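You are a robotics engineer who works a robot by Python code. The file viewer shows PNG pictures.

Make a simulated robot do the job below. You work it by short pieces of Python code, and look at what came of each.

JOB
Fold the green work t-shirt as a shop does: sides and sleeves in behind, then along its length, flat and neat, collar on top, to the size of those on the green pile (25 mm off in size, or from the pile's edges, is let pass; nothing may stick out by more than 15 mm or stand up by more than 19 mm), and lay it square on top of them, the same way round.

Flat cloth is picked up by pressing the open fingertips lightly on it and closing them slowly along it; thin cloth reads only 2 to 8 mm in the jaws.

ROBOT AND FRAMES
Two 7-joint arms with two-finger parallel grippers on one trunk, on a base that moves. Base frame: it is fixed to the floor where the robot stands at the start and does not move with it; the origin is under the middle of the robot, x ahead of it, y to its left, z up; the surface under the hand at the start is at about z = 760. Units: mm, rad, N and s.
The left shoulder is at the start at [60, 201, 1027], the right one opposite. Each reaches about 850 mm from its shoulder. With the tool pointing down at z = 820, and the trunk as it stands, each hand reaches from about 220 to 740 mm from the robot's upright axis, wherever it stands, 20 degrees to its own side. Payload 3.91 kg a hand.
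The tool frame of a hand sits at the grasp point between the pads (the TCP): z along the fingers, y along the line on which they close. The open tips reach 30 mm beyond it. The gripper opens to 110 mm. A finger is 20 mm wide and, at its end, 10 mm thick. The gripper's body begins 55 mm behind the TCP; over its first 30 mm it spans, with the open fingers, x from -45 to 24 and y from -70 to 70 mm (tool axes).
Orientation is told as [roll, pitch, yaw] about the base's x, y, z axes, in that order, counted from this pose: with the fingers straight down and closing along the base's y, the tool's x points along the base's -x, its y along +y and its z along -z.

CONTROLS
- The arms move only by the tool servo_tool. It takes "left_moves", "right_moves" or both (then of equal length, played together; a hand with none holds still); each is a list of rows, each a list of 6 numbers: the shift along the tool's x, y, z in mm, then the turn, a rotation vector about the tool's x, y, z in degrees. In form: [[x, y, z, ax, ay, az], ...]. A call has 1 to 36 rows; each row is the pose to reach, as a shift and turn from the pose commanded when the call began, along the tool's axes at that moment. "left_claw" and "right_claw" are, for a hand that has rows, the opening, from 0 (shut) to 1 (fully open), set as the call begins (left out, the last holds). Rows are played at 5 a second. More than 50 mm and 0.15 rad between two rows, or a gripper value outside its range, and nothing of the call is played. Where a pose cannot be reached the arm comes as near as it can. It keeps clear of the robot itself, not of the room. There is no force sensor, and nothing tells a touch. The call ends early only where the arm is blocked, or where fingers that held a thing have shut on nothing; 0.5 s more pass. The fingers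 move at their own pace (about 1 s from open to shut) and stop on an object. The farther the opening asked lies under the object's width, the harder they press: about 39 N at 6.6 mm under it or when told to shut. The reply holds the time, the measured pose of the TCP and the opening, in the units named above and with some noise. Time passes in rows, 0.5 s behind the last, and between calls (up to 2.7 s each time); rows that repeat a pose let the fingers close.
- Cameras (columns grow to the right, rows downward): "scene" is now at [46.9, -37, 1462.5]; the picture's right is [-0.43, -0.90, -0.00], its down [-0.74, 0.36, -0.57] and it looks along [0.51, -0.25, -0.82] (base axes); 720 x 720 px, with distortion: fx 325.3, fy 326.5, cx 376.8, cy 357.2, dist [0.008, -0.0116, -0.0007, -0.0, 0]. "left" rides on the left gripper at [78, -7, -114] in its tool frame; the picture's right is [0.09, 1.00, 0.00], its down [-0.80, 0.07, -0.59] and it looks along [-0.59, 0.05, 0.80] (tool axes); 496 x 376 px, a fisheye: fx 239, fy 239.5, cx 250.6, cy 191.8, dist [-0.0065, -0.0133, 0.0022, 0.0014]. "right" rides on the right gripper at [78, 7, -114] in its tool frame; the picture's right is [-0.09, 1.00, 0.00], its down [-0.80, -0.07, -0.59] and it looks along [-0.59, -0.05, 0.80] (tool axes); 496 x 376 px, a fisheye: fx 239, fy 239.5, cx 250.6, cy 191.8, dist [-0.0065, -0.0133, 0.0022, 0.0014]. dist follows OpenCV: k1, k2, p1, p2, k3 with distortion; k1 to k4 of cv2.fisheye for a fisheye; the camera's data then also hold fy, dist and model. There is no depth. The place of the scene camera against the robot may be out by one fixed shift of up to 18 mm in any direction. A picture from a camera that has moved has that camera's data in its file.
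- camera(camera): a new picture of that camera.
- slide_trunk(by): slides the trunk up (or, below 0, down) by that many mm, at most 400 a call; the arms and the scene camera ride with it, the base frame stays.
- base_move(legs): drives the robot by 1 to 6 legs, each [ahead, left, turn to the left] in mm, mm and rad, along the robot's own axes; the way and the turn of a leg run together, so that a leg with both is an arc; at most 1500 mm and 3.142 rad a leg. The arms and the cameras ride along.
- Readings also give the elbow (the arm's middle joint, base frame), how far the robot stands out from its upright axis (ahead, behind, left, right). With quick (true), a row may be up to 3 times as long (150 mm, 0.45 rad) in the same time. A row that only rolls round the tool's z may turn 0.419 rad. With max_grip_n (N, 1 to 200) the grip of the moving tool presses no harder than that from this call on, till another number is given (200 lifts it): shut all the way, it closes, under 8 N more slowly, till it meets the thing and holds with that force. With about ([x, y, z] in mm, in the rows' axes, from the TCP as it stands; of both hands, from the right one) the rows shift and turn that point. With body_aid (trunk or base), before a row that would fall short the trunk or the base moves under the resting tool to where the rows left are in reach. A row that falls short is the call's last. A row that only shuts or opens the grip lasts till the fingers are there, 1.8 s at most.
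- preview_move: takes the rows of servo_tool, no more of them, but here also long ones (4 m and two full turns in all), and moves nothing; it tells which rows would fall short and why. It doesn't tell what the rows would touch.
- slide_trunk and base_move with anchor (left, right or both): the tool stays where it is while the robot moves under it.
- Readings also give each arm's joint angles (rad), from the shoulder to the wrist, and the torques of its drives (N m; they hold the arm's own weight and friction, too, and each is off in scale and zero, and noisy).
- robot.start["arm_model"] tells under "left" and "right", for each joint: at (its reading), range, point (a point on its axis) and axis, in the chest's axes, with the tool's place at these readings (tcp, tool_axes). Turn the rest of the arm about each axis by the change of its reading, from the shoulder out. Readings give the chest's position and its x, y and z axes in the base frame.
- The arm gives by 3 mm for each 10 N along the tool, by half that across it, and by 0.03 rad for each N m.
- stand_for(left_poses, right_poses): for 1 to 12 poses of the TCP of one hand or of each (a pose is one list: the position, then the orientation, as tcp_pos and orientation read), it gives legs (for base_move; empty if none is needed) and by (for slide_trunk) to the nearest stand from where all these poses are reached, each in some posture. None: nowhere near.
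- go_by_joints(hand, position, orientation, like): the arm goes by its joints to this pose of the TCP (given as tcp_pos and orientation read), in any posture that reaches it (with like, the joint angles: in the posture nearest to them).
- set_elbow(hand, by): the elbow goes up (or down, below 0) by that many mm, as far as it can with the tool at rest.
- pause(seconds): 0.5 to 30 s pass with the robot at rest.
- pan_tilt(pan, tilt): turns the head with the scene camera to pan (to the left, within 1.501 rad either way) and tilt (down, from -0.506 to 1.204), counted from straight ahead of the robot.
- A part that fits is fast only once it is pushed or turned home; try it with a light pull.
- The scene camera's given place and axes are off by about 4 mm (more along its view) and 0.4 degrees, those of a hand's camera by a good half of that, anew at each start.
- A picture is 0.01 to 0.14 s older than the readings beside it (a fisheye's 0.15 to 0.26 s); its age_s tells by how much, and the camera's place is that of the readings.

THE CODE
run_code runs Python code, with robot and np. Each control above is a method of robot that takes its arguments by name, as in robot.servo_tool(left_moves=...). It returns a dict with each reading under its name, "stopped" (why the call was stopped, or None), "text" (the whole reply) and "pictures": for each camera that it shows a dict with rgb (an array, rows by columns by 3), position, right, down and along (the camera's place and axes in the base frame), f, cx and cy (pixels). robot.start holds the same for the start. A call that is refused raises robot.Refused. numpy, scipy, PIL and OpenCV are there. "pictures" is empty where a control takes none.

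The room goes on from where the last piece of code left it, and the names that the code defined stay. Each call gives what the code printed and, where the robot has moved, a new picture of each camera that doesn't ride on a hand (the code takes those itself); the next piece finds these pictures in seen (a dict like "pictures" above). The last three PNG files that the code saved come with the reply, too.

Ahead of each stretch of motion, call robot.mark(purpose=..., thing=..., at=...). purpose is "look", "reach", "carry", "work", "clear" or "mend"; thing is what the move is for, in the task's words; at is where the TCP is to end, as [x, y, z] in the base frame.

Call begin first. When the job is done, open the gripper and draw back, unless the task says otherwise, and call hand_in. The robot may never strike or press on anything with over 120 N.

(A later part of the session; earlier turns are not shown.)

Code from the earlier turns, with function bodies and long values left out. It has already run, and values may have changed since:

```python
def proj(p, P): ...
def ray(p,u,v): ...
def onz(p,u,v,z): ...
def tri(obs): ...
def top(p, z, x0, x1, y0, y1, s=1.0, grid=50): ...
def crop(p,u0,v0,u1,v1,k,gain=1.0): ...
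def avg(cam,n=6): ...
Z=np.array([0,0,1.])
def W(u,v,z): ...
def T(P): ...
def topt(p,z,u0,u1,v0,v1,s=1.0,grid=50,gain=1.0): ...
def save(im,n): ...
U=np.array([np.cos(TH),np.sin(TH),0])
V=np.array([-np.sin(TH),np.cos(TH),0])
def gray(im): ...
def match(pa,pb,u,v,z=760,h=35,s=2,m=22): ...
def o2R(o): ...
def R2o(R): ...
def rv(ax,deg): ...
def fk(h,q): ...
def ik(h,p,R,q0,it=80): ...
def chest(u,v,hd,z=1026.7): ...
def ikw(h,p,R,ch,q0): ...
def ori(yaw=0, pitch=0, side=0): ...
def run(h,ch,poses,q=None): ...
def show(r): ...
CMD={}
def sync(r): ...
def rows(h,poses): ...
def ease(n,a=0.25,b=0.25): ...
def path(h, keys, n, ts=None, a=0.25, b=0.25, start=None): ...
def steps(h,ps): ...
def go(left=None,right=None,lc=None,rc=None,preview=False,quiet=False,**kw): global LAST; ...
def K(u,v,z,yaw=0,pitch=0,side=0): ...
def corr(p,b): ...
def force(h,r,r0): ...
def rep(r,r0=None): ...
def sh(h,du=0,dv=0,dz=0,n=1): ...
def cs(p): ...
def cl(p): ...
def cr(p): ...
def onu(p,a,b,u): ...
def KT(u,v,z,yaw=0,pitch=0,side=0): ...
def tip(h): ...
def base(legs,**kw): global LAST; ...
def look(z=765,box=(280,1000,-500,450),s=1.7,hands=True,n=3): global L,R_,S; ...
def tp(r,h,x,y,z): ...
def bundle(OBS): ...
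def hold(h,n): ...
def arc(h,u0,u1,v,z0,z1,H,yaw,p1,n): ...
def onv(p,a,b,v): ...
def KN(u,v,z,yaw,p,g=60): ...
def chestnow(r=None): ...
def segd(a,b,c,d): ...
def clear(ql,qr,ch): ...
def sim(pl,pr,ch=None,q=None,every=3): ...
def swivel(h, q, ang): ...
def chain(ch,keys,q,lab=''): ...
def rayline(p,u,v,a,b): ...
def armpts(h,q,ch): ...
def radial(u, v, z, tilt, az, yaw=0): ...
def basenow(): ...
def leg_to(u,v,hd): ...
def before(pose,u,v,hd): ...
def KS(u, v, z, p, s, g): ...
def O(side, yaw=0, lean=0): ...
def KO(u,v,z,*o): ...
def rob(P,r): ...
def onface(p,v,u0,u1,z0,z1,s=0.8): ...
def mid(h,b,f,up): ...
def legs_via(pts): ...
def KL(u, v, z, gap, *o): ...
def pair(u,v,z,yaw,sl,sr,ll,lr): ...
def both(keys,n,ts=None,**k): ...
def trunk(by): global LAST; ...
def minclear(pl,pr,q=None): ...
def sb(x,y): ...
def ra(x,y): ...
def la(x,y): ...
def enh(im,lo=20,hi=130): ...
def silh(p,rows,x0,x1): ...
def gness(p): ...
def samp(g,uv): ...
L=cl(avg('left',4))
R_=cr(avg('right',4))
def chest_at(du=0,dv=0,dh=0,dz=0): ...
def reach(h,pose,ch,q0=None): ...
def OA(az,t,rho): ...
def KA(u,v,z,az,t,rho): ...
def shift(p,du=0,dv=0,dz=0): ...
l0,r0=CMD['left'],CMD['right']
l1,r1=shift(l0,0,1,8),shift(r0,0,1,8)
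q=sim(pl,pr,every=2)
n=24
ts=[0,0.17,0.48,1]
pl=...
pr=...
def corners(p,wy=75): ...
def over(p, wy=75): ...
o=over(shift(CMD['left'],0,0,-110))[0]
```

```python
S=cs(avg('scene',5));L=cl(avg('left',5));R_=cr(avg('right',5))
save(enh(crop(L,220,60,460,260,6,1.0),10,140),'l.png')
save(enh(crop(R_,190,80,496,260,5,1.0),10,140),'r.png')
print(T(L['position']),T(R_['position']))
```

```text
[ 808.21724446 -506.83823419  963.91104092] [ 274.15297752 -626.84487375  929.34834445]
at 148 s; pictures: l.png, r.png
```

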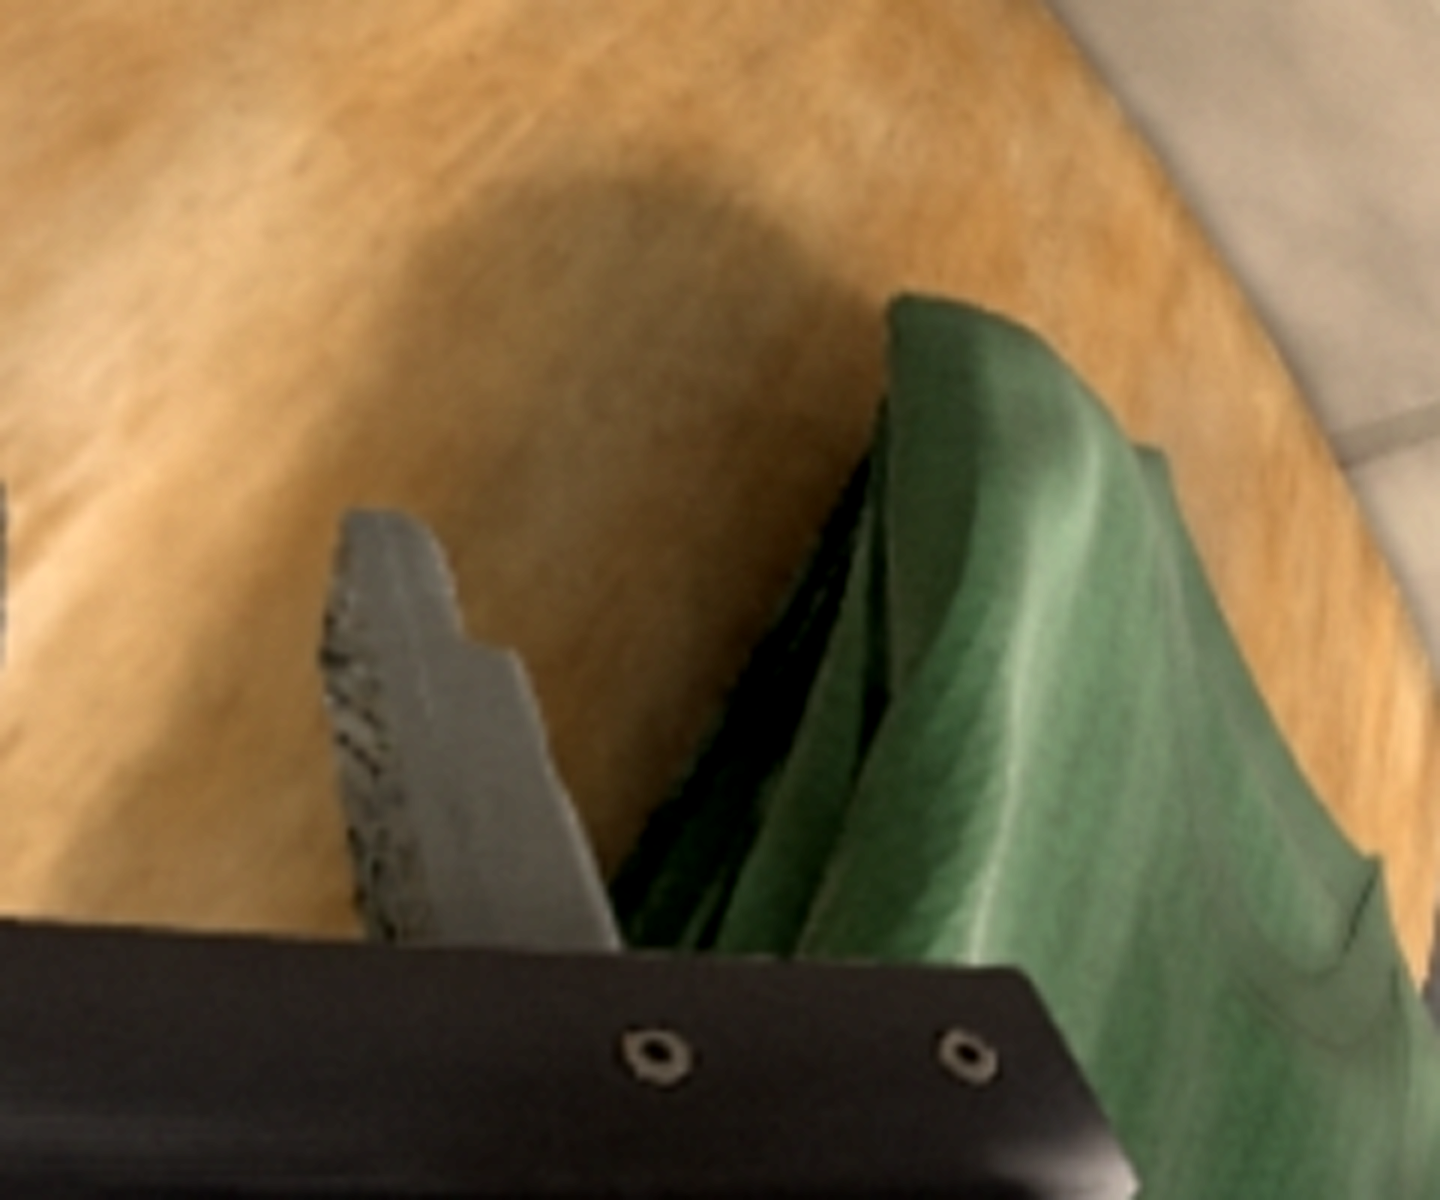

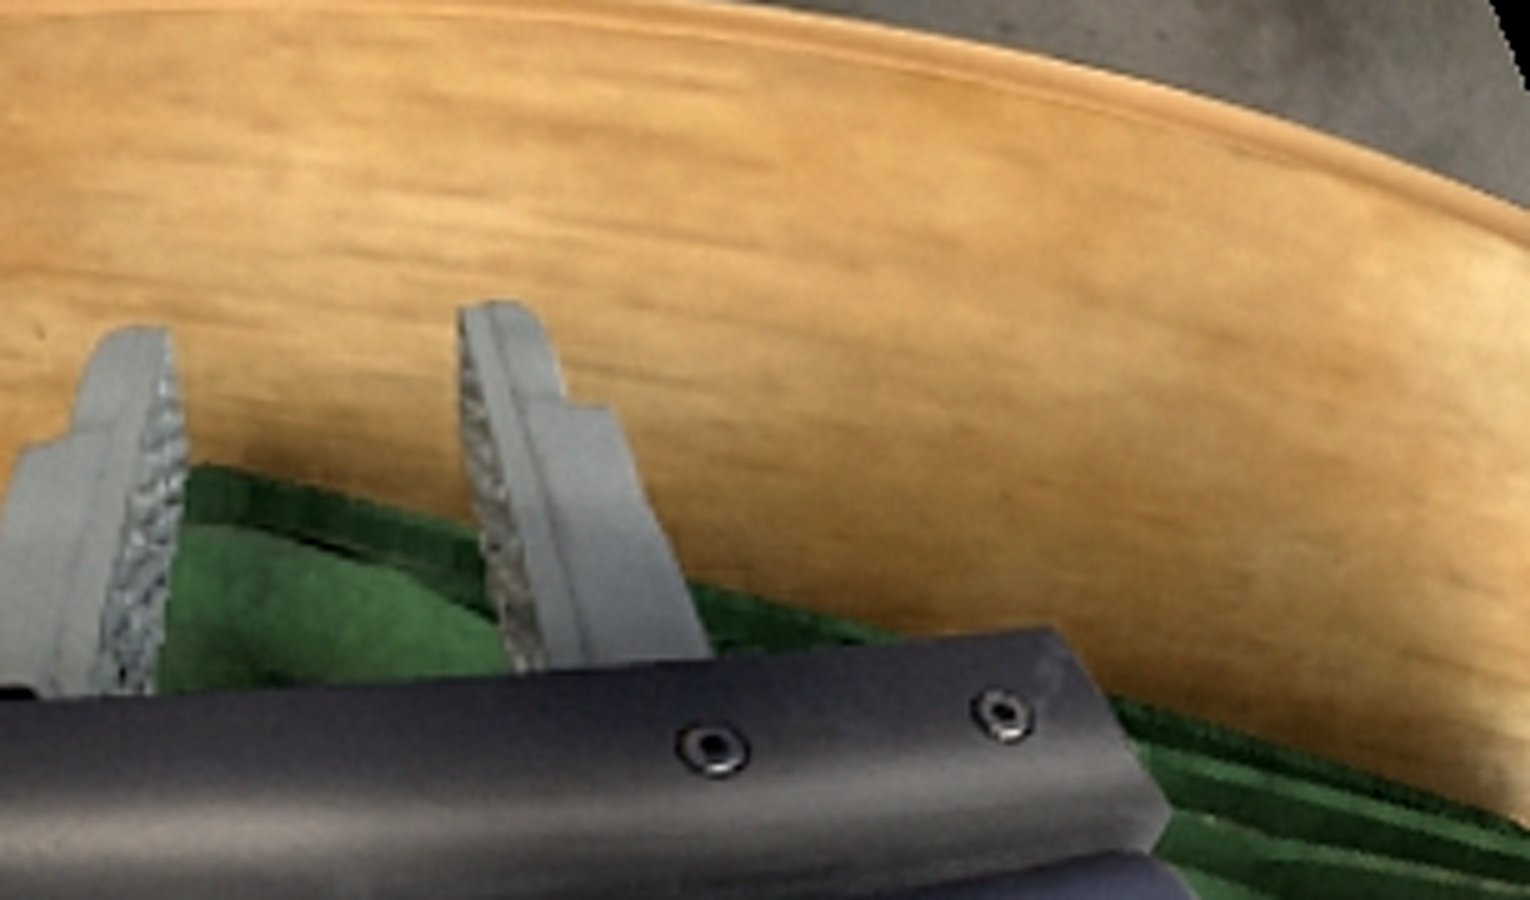

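```python
Lh=dict(L); Lh['position']=L['position']+np.array([0,0,110.0])+T(np.zeros(3))*0-0.8*V
def ll(x,y): return (L,220+(x+.5)/6-.5,60+(y+.5)/6-.5)
X,e=tri([ll(900,298),(Lh,315.5,135.3)]);print('corner',T(X).round(),e)
X,e=tri([ll(1163,450),(Lh,362,151)]);print('far collar tip',T(X).round(),e)
X,e=tri([ll(1378,857),(Lh,402.5,206)]);print('near collar tip',T(X).round(),e)
for n,p in (('corner',(900,298)),('edge a',(888,500)),('edge b',(890,700)),('edge c',(800,950)),('facet1',(980,350)),('facet2',(965,580)),('ridge1',(1085,440)),('ridge2',(1020,640)),('ridge3',(985,950)),('hem',(870,520)),('hem2',(720,940))):
    c=ll(*p); print(n,[T(onz(*c,z)).round().tolist() for z in (790,800,810,820,830)])
save(np.hstack([topt(S,812,560,800,-830,-560,3.4,gain=1.6),topt(L,812,560,800,-830,-560,3.4,gain=1.5)]),'b.png')
```

```text
corner [ 722. -744.  801.] [np.float64(1.1913459126331298), np.float64(1.1913459126331747)]
far collar tip [ 634. -803.  801.] [np.float64(1.1601730533835573), np.float64(1.1601730533836656)]
near collar tip [ 481. -803.  803.] [np.float64(1.9704971799698454), np.float64(1.9704971799698978)]
corner [[715.0, -760.0, 790.0], [720.0, -746.0, 800.0], [725.0, -731.0, 810.0], [731.0, -716.0, 820.0], [736.0, -702.0, 830.0]]
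edge a [[696.0, -713.0, 790.0], [702.0, -701.0, 800.0], [709.0, -689.0, 810.0], [715.0, -677.0, 820.0], [722.0, -665.0, 830.0]]
edge b [[675.0, -678.0, 790.0], [683.0, -668.0, 800.0], [691.0, -658.0, 810.0], [698.0, -648.0, 820.0], [706.0, -638.0, 830.0]]
edge c [[669.0, -624.0, 790.0], [677.0, -617.0, 800.0], [685.0, -611.0, 810.0], [693.0, -604.0, 820.0], [701.0, -597.0, 830.0]]
facet1 [[690.0, -774.0, 790.0], [697.0, -758.0, 800.0], [704.0, -743.0, 810.0], [711.0, -728.0, 820.0], [717.0, -712.0, 830.0]]
facet2 [[670.0, -717.0, 790.0], [678.0, -705.0, 800.0], [686.0, -693.0, 810.0], [694.0, -681.0, 820.0], [702.0, -669.0, 830.0]]
ridge1 [[651.0, -790.0, 790.0], [660.0, -774.0, 800.0], [669.0, -757.0, 810.0], [678.0, -741.0, 820.0], [687.0, -725.0, 830.0]]
ridge2 [[649.0, -721.0, 790.0], [658.0, -708.0, 800.0], [668.0, -696.0, 810.0], [677.0, -684.0, 820.0], [686.0, -672.0, 830.0]]
ridge3 [[625.0, -658.0, 790.0], [636.0, -649.0, 800.0], [646.0, -640.0, 810.0], [657.0, -632.0, 820.0], [667.0, -623.0, 830.0]]
hem [[698.0, -704.0, 790.0], [704.0, -693.0, 800.0], [710.0, -682.0, 810.0], [717.0, -670.0, 820.0], [723.0, -659.0, 830.0]]
hem2 [[685.0, -613.0, 790.0], [692.0, -607.0, 800.0], [699.0, -601.0, 810.0], [706.0, -595.0, 820.0], [713.0, -589.0, 830.0]]
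at 148 s; pictures: b.png
```

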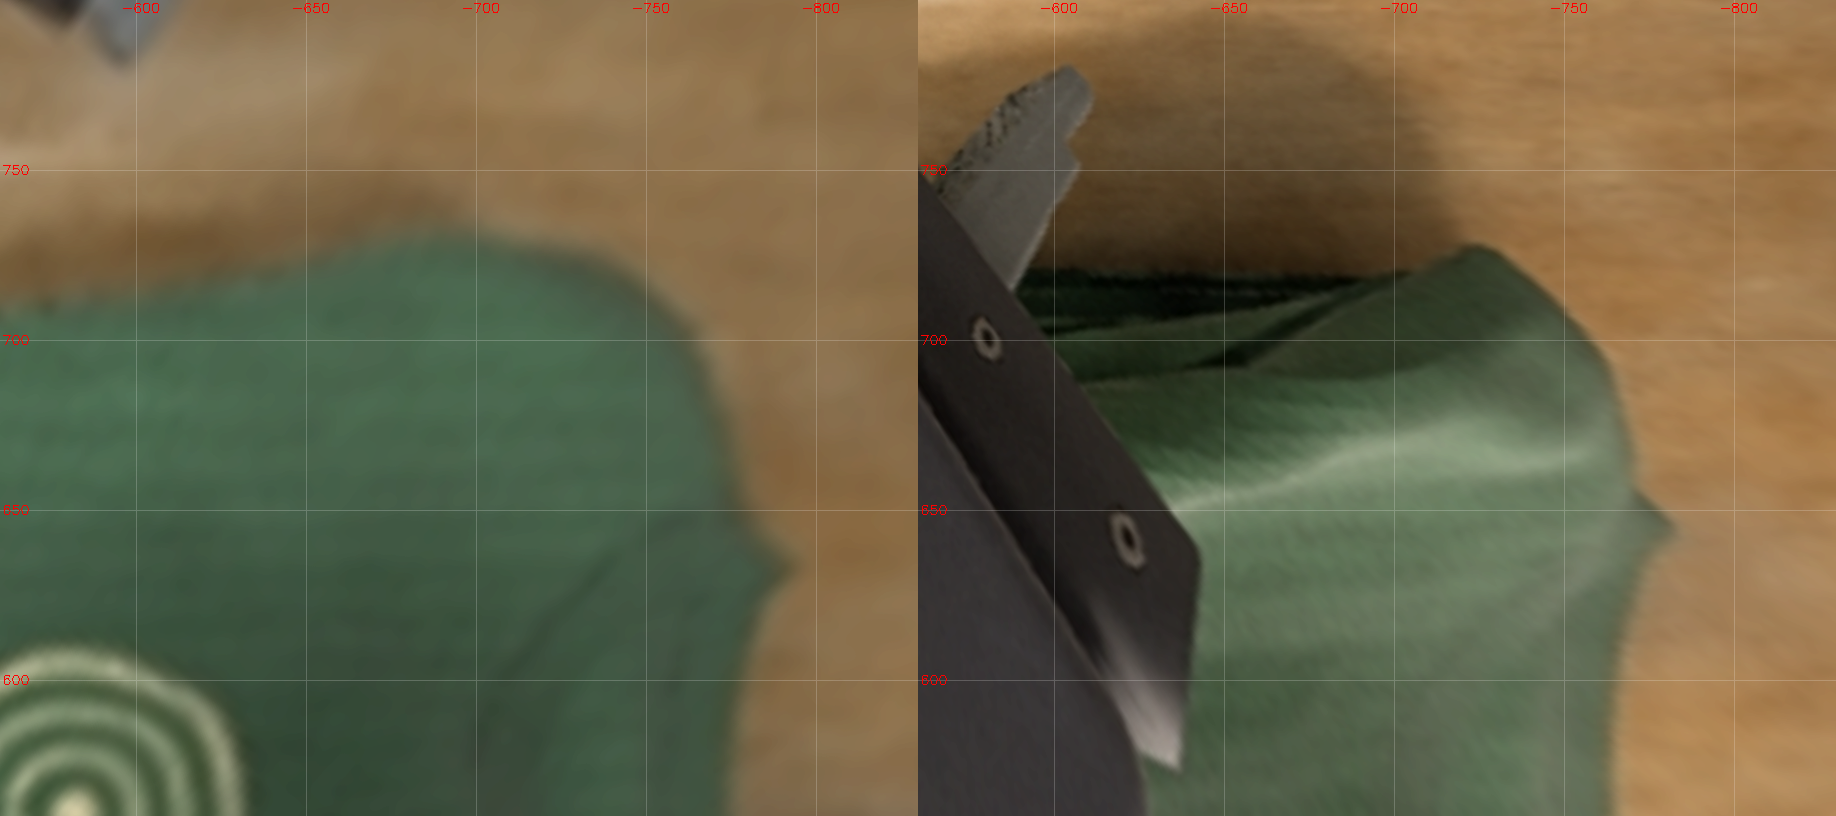

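```python
ch0=chestnow()
for dh in (0,-10,-16,-22):
    ch=chest_at(dh=dh); row=[]
    for az,t,rho in ((-100,55,-180),(-90,55,-180),(-90,45,-180),(-80,45,-180),(-70,45,-180),(-75,45,-205),(-90,45,-205)):
        q,e=reach('left',KA(745,-735,800,az,t,rho),ch); row.append((az,t,rho,round(e),float(round(q[3],2))))
    print(dh,row)
    row=[]
    for az,t,rho in ((-90,10,-90),(-90,25,-90),(-80,25,-80),(-70,25,-70)):
        q,e=reach('right',KA(420,-725,797,az,t,rho),ch); row.append((az,t,round(e),float(round(q[3],2))))
    print('      R',row)
print(over(KA(700,-735,800,-90,55,-180)),over(KA(700,-735,800,-90,45,-180)),over(KA(700,-735,800,-100,50,-180)),over(KA(700,-735,800,-80,45,-180)))
```

```text
0 [(-100, 55, -180, 40, 0.08), (-90, 55, -180, 19, 0.08), (-90, 45, -180, 29, 0.08), (-80, 45, -180, 15, 0.08), (-70, 45, -180, 3, 0.08), (-75, 45, -205, 8, 0.08), (-90, 45, -205, 29, 0.08)]
      R [(-90, 10, 0, 0.37), (-90, 25, 0, 0.72), (-80, 25, 0, 0.83), (-70, 25, 0, 0.92)]
-10 [(-100, 55, -180, 19, 0.08), (-90, 55, -180, 0, 0.2), (-90, 45, -180, 7, 0.08), (-80, 45, -180, 0, 0.37), (-70, 45, -180, 0, 0.58), (-75, 45, -205, 0, 0.49), (-90, 45, -205, 7, 0.08)]
      R [(-90, 10, 17, 0.08), (-90, 25, 0, 0.29), (-80, 25, 0, 0.51), (-70, 25, 0, 0.64)]
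-16 [(-100, 55, -180, 9, 0.08), (-90, 55, -180, 0, 0.46), (-90, 45, -180, 0, 0.26), (-80, 45, -180, 0, 0.57), (-70, 45, -180, 0, 0.73), (-75, 45, -205, 0, 0.66), (-90, 45, -205, 0, 0.26)]
      R [(-90, 10, 32, 0.08), (-90, 25, 10, 0.08), (-80, 25, 0, 0.12), (-70, 25, 0, 0.39)]
-22 [(-100, 55, -180, 1, 0.08), (-90, 55, -180, 0, 0.6), (-90, 45, -180, 0, 0.46), (-80, 45, -180, 0, 0.7), (-70, 45, -180, 0, 0.84), (-75, 45, -205, 0, 0.77), (-90, 45, -205, 0, 0.46)]
      R [(-90, 10, 46, 0.08), (-90, 25, 23, 0.08), (-80, 25, 14, 0.08), (-70, 25, 5, 0.08)]
(812, 812) (828, 828) (820, 820) (828, 828)
at 148 s; pictures: none, as the robot has not moved
```

```python
robot.mark(purpose='mend',thing='green work t-shirt',at=CMD['left'][0].round().tolist())
r=robot.base_move(legs=[[0,0,np.radians(-14)]],anchor='both'); LAST=r
sync(r); show(r); print(r['stopped'],r['text'][:300])
look(z=812,box=(330,780,-880,-330),s=2.6,hands=False)
```

```text
left uvz [ 790.1 -554.3  835.2] z-axis [ 0.23  -0.706 -0.67 ] y-axis [-0.771 -0.552  0.318] gap 36.1 q [0.728, 0.915, -0.148, 1.047, 1.026, 0.571, 1.927]
right uvz [ 363.  -675.4  832.3] z-axis [ 0.076 -0.42  -0.904] y-axis [ 0.009  0.907 -0.42 ] gap 36.7 q [-0.639, 1.346, 0.089, 0.979, -0.901, 0.909, -0.077]
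base [  25.5 -173.1    0. ] hd -72.07 chest z 1027.7 t 150.7 stopped None
None clock: 150.7
left_tcp_pos: [509.3, -819.9, 835.2]
left_orientation: [0.443, 0.736, 2.098]
left_finger_gap: 36.1
left_joint angles: [0.728, 0.915, -0.148, 1.047, 1.026, 0.571, 1.927]
left_joint torques: [-2.56, -20.35, 0.45, -5.08, 0.66, 0.03, -0.06]
left_elbow: [370.0, -465.0, 1160.0]
right_tcp_pos:
at 151 s; pictures: scene, c.png
```

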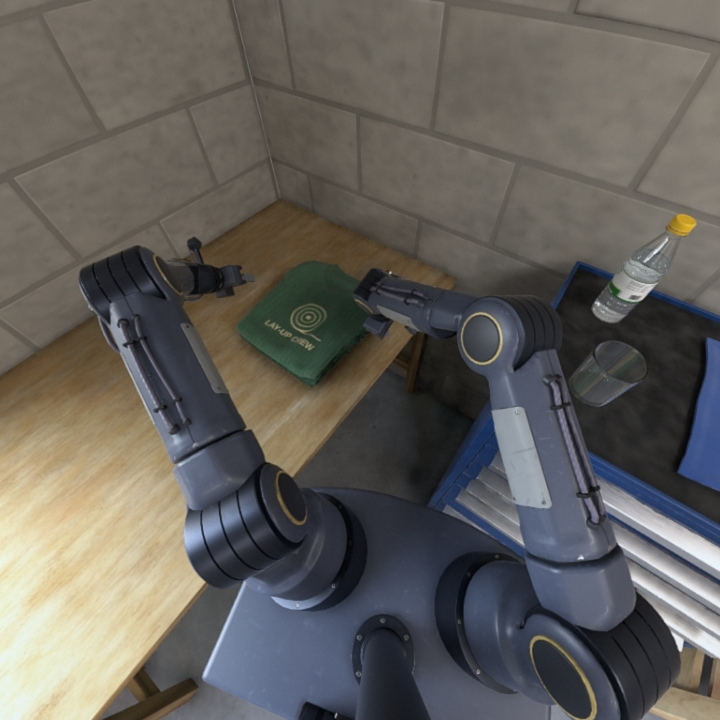

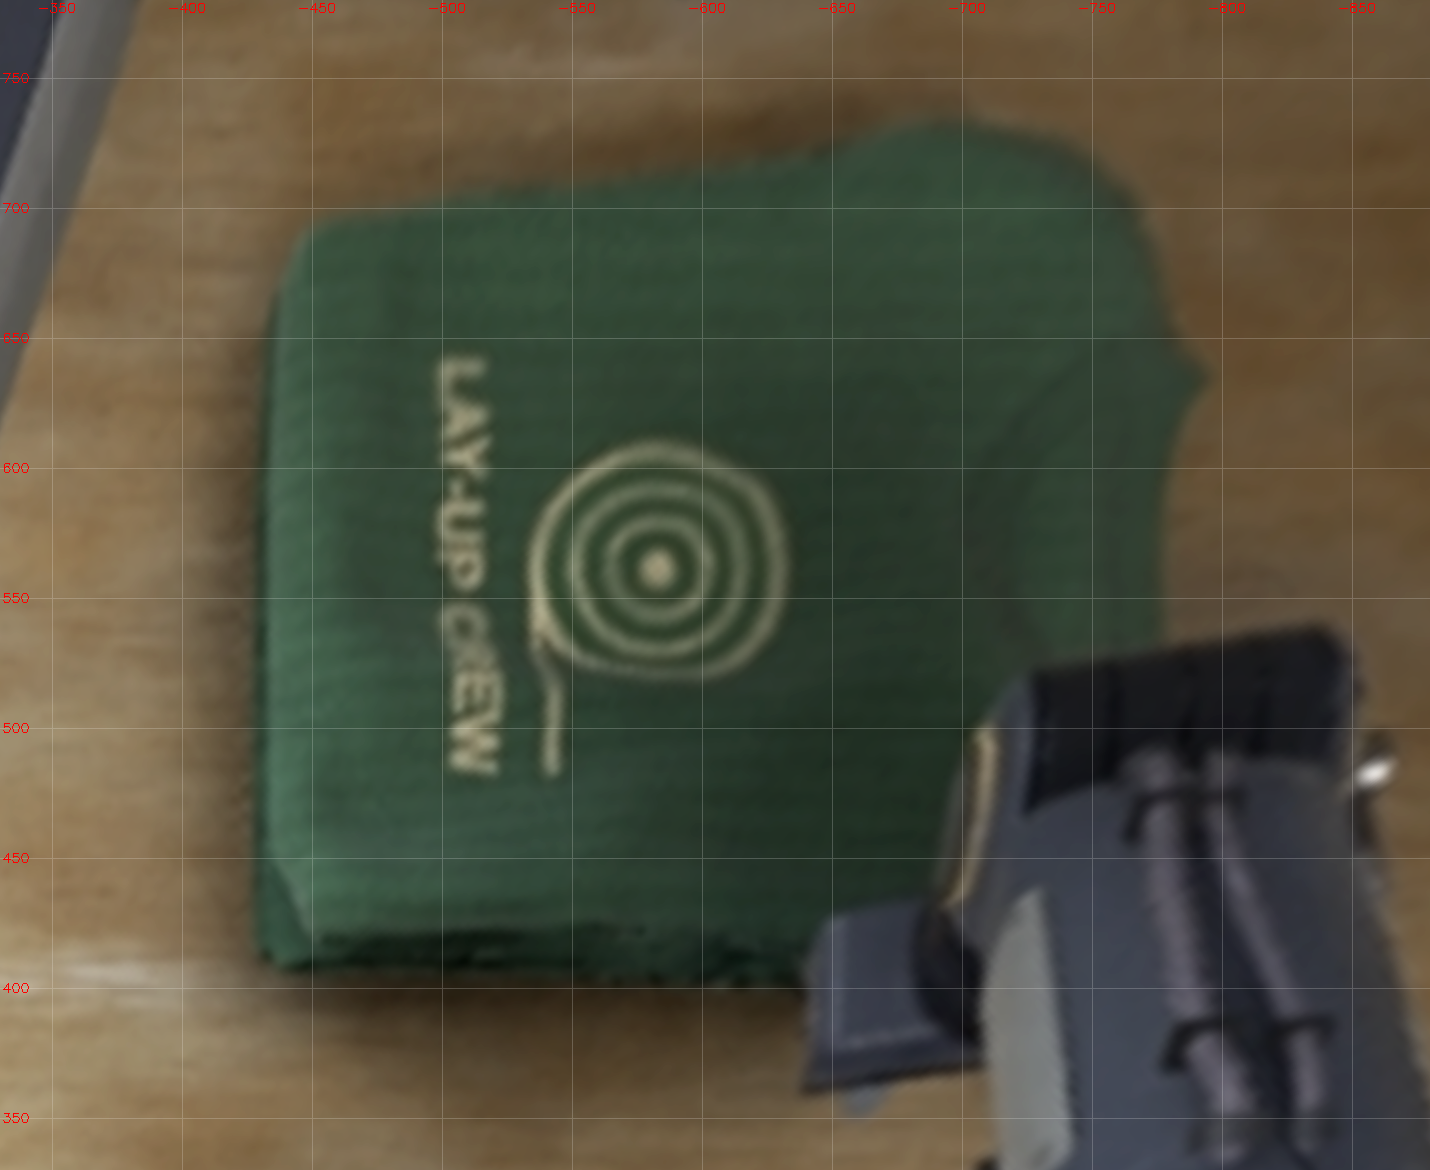

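```python
ts=[0,0.5,0.68,1]
pl=path('left',[KA(762,-700,808,-82,44,-186),KA(746,-728,803,-85,43,-182),KA(703,-728,803,-85,43,-182)],16,ts,a=0.2,b=0.3)
pr=path('right',[KO(372,-712,802,-29,0,5),KO(384,-718,800,-30,0,5),KO(410,-718,800,-30,0,5)],16,ts,a=0.2,b=0.3)
print(steps('left',pl),steps('right',pr),over(pl[-1]),over(pr[-1]))
q=sim(pl,pr,every=4)
go(pl,pr,preview=True)
```

```text
(np.float64(23.19196815160458), 0.08018000583706716) (np.float64(6.615521070399643), 0.012292160357359777) (834, 833) (836, 834)
3 [ 780. -612.  834.] [ 364. -684.  831.] err 0 0 clear 241 (0, 1) [ 0.62  1.02 -0.22  0.86  0.91  0.63  1.98] [-0.64  1.36  0.07  0.96 -0.92  0.89 -0.08]
7 [ 757. -686.  829.] [ 371. -699.  828.] err 0 0 clear 194 (0, 1) [ 0.53  1.22 -0.3   0.51  0.76  0.8   2.01] [-0.64  1.4   0.05  0.91 -0.94  0.88 -0.08]
11 [ 722. -714.  825.] [ 395. -704.  826.] err 0 0 clear 162 (1, 1) [ 0.46  1.22 -0.31  0.55  0.74  0.77  1.97] [-0.65  1.49  0.07  0.73 -0.93  0.94 -0.14]
15 [ 701. -708.  825.] [ 407. -703.  826.] err 0 0 clear 153 (1, 1) [ 0.43  1.14 -0.27  0.74  0.76  0.67  1.89] [-0.66  1.53  0.08  0.64 -0.91  0.98 -0.17]
left 16 max step [23.192  0.08 ]
right 16 max step [6.616 0.012]
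every row is in reach
at 151 s; pictures: scene
```

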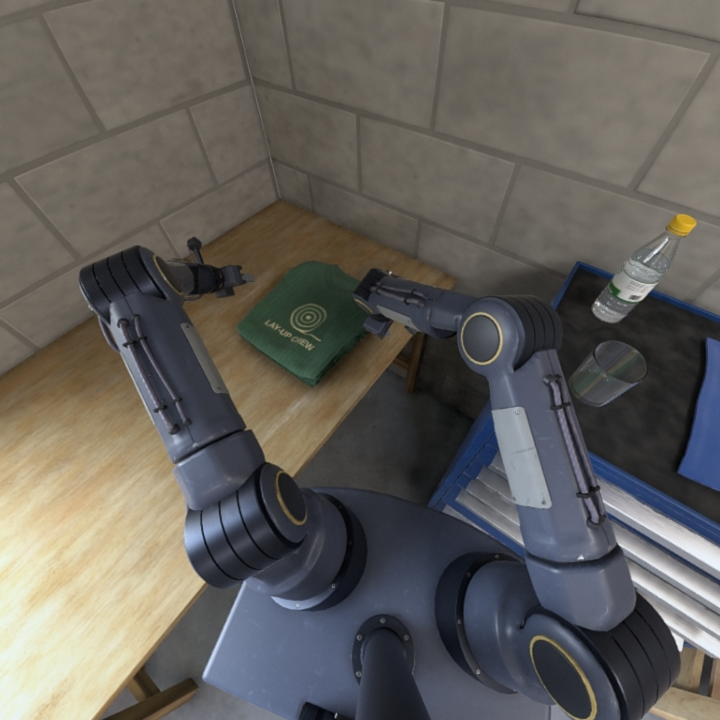

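```python
robot.mark(purpose='mend',thing='green work t-shirt',at=pl[-1][0].round().tolist())
r0=LAST
r=go(pl,pr,0,0); rep(r)
look(z=812,box=(330,780,-880,-330),s=2.6,hands=False)
L=cl(avg('left',4));R_=cr(avg('right',4))
save(np.hstack([enh(crop(L,130,40,450,260,3,1.0),10,150),enh(crop(R_,130,40,450,260,3,1.0),10,150)]),'a.png')
save(enh(crop(S,220,230,400,400,7,1.0),20,130),'b.png')
```

```text
left uvz [ 704.5 -707.6  827.7] z-axis [ 0.068 -0.683 -0.727] y-axis [-0.993 -0.118  0.017] gap 0.0 q [0.438, 1.129, -0.264, 0.74, 0.759, 0.665, 1.885]
right uvz [ 403.7 -704.4  825.9] z-axis [ 0.074 -0.499 -0.864] y-axis [-0.001  0.866 -0.5  ] gap 0.0 q [-0.667, 1.529, 0.073, 0.646, -0.909, 0.991, -0.173]
base [  25.4 -173.1    0. ] hd -72.07 chest z 1027.8 t 154.1 stopped None
left meas-cmd [ 3.3 -0.   2.8] cmd [ 701.2 -707.6  824.9] gap 0.0 tq [-7.14, -17.45, 1.38, -2.11, 0.51, 1.33, -0.04] F 
right meas-cmd [-3.7 -1.3  0. ] cmd [ 407.4 -703.1  825.9] gap 0.0 tq [-9.29, -22.06, 4.07, -6.47, 0.11, -2.06, 0.07] F
at 155 s; pictures: scene, c.png, a.png, b.png
```

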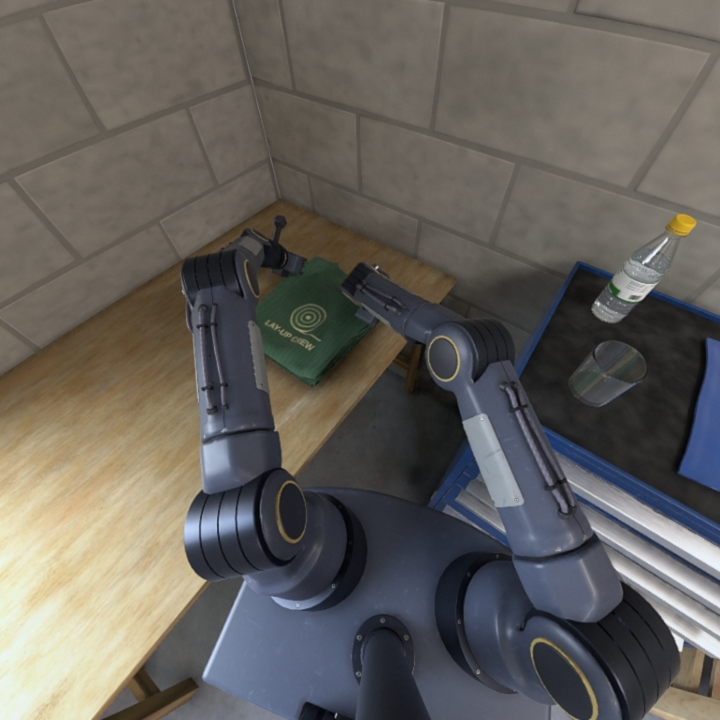

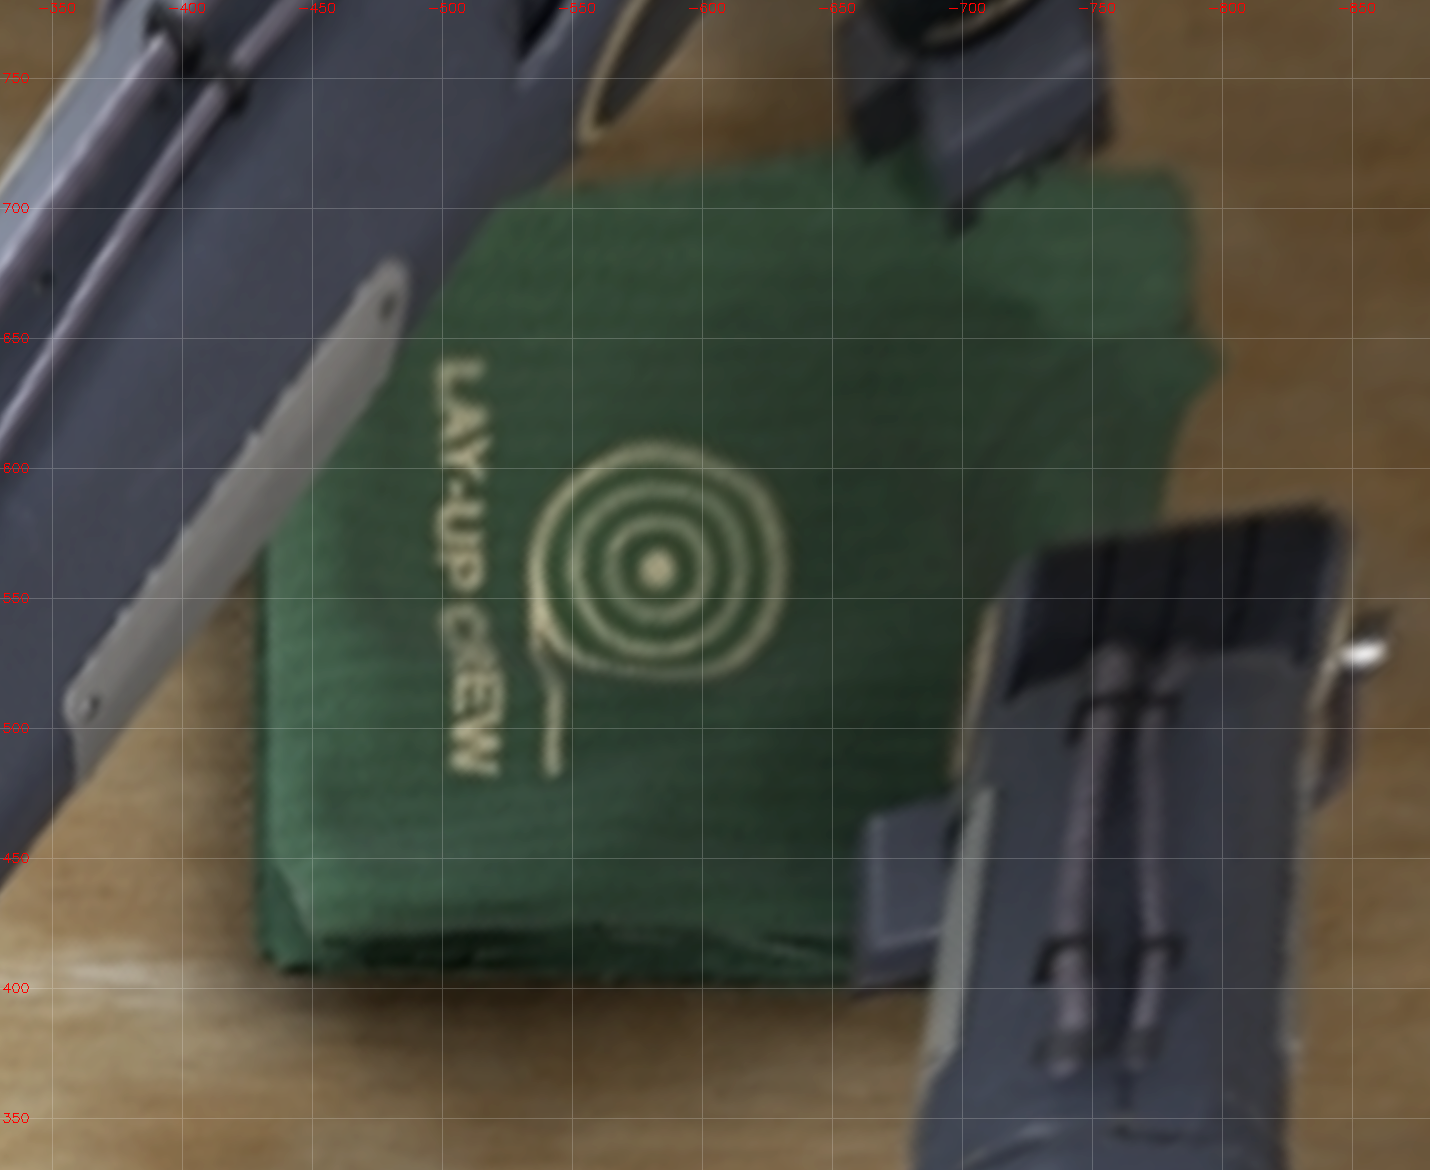

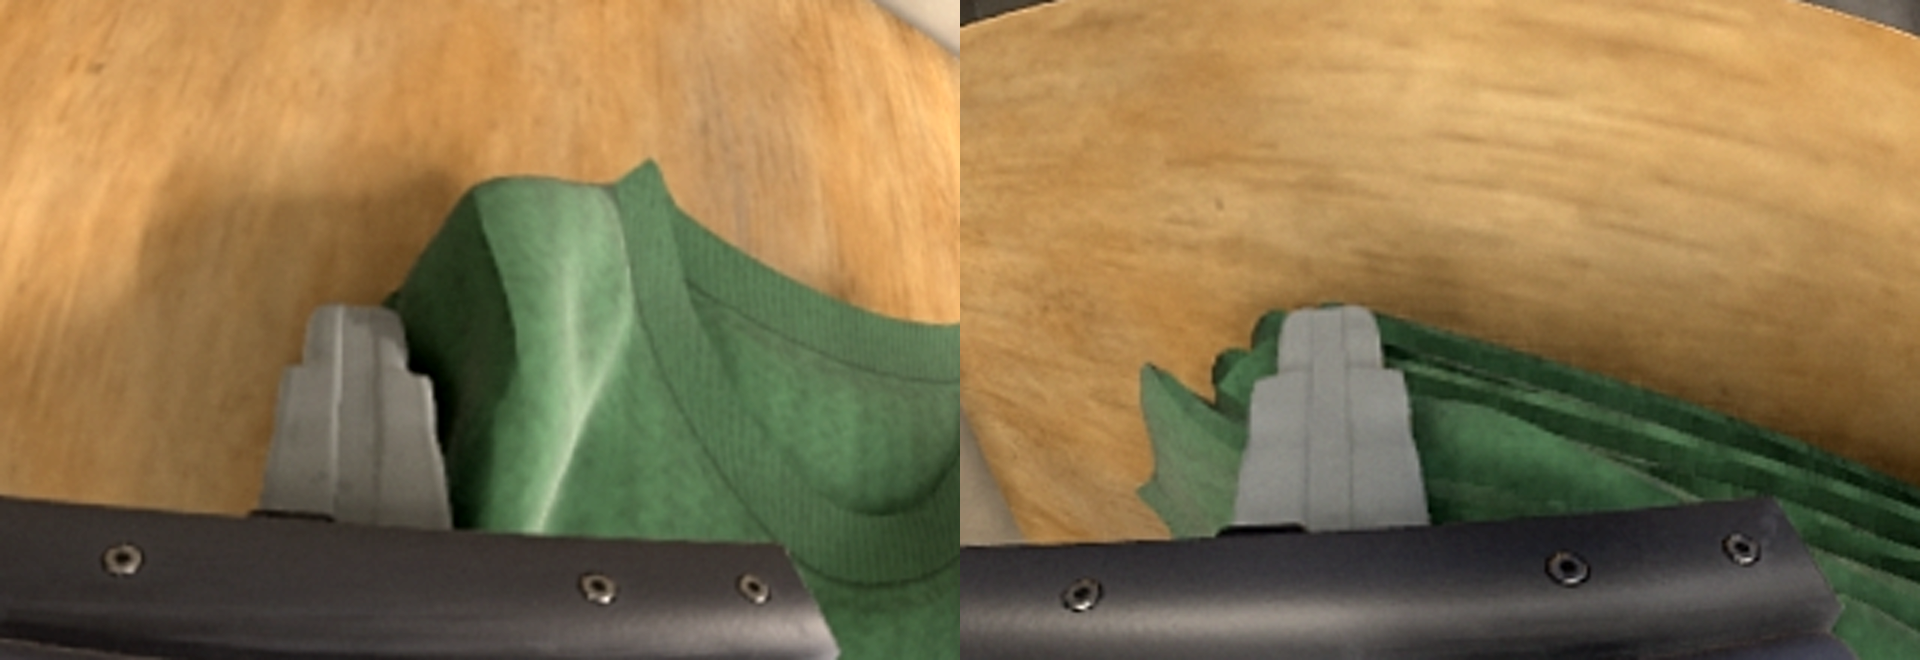

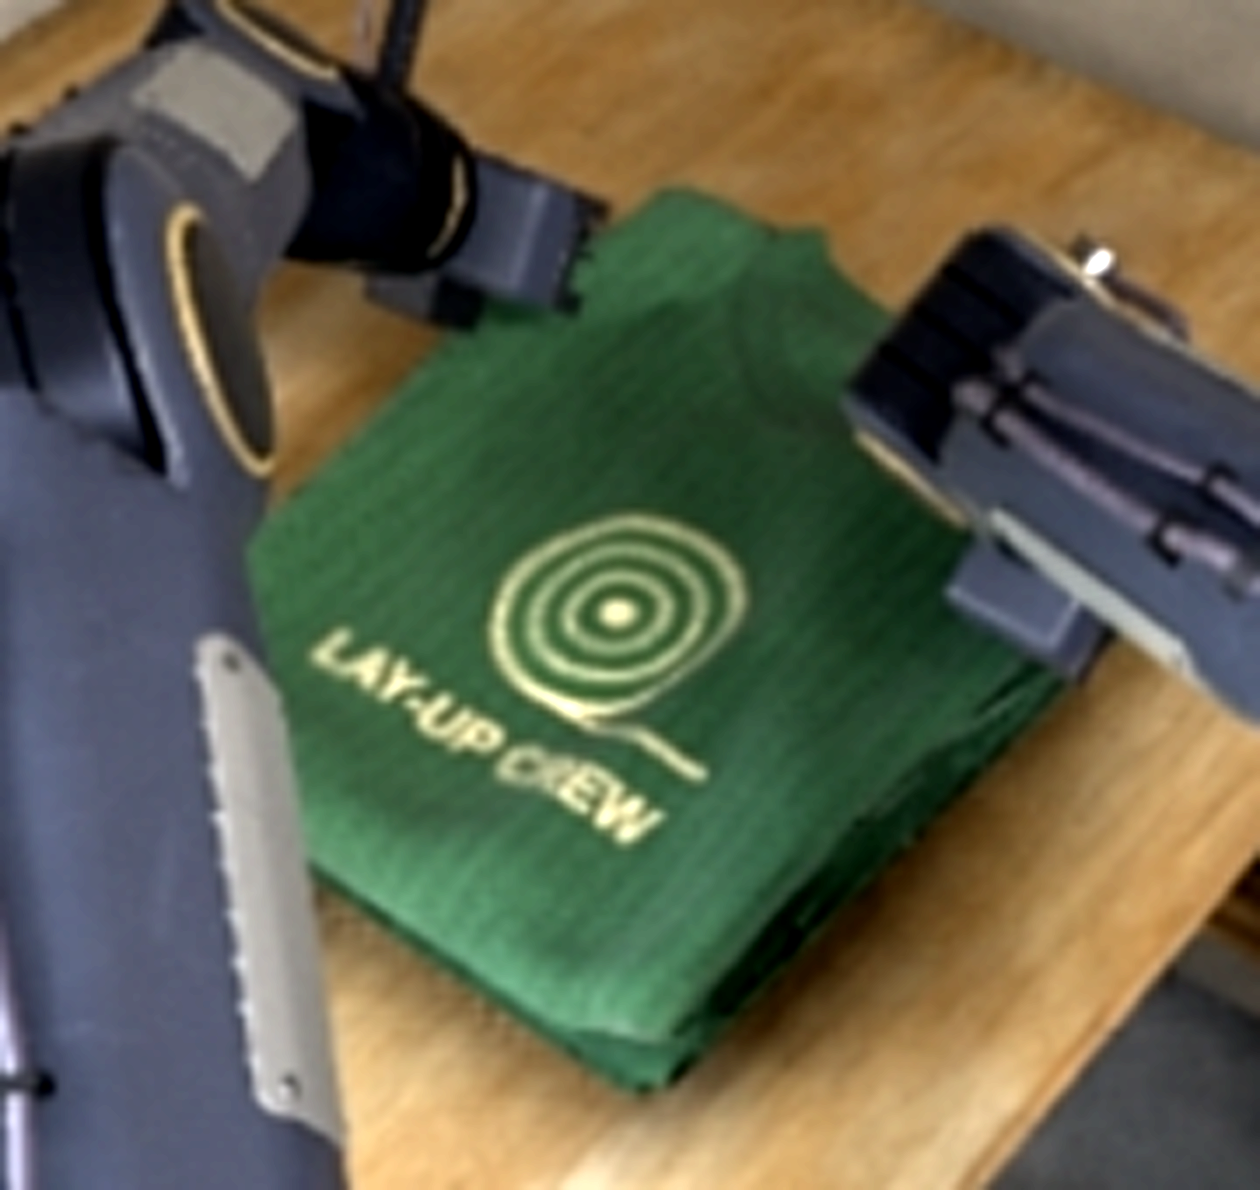

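```python
pl=path('left',[KA(704,-728,809,-85,43,-182),KA(688,-728,809,-85,43,-182)],6,[0,0.4,1],a=0.25,b=0.3)
pr=path('right',[KO(408,-718,806,-30,0,5),KO(414,-718,806,-30,0,5)],6,[0,0.4,1],a=0.25,b=0.3)
robot.mark(purpose='mend',thing='green work t-shirt',at=pl[-1][0].round().tolist())
r=go(pl,pr); rep(r)
look(z=812,box=(330,780,-880,-330),s=2.6,hands=False)
L=cl(avg('left',4));R_=cr(avg('right',4))
save(np.hstack([enh(crop(L,130,40,450,260,3,1.0),10,150),enh(crop(R_,130,40,450,260,3,1.0),10,150)]),'a.png')
```

```text
left uvz [ 686.8 -707.5  831.8] z-axis [ 0.057 -0.681 -0.73 ] y-axis [-0.993 -0.112  0.027] gap 0.0 q [0.412, 1.082, -0.251, 0.836, 0.764, 0.628, 1.868]
right uvz [ 411.4 -702.8  832.6] z-axis [ 0.086 -0.498 -0.863] y-axis [ 0.     0.866 -0.5  ] gap 0.0 q [-0.674, 1.536, 0.084, 0.613, -0.901, 1.004, -0.188]
base [  25.5 -173.1    0. ] hd -72.07 chest z 1027.7 t 156.1 stopped None
left meas-cmd [0.6 0.2 0.9] cmd [ 686.2 -707.6  830.9] gap 0.0 tq [-4.4, -19.48, 0.82, -4.74, 0.58, 0.0, -0.09] F 
right meas-cmd [0.  0.2 0.7] cmd [ 411.4 -703.1  831.9] gap 0.0 tq [-5.34, -21.92, 1.64, -4.54, -0.19, -0.28, 0.0] F
at 158 s; pictures: scene, c.png, a.png
```

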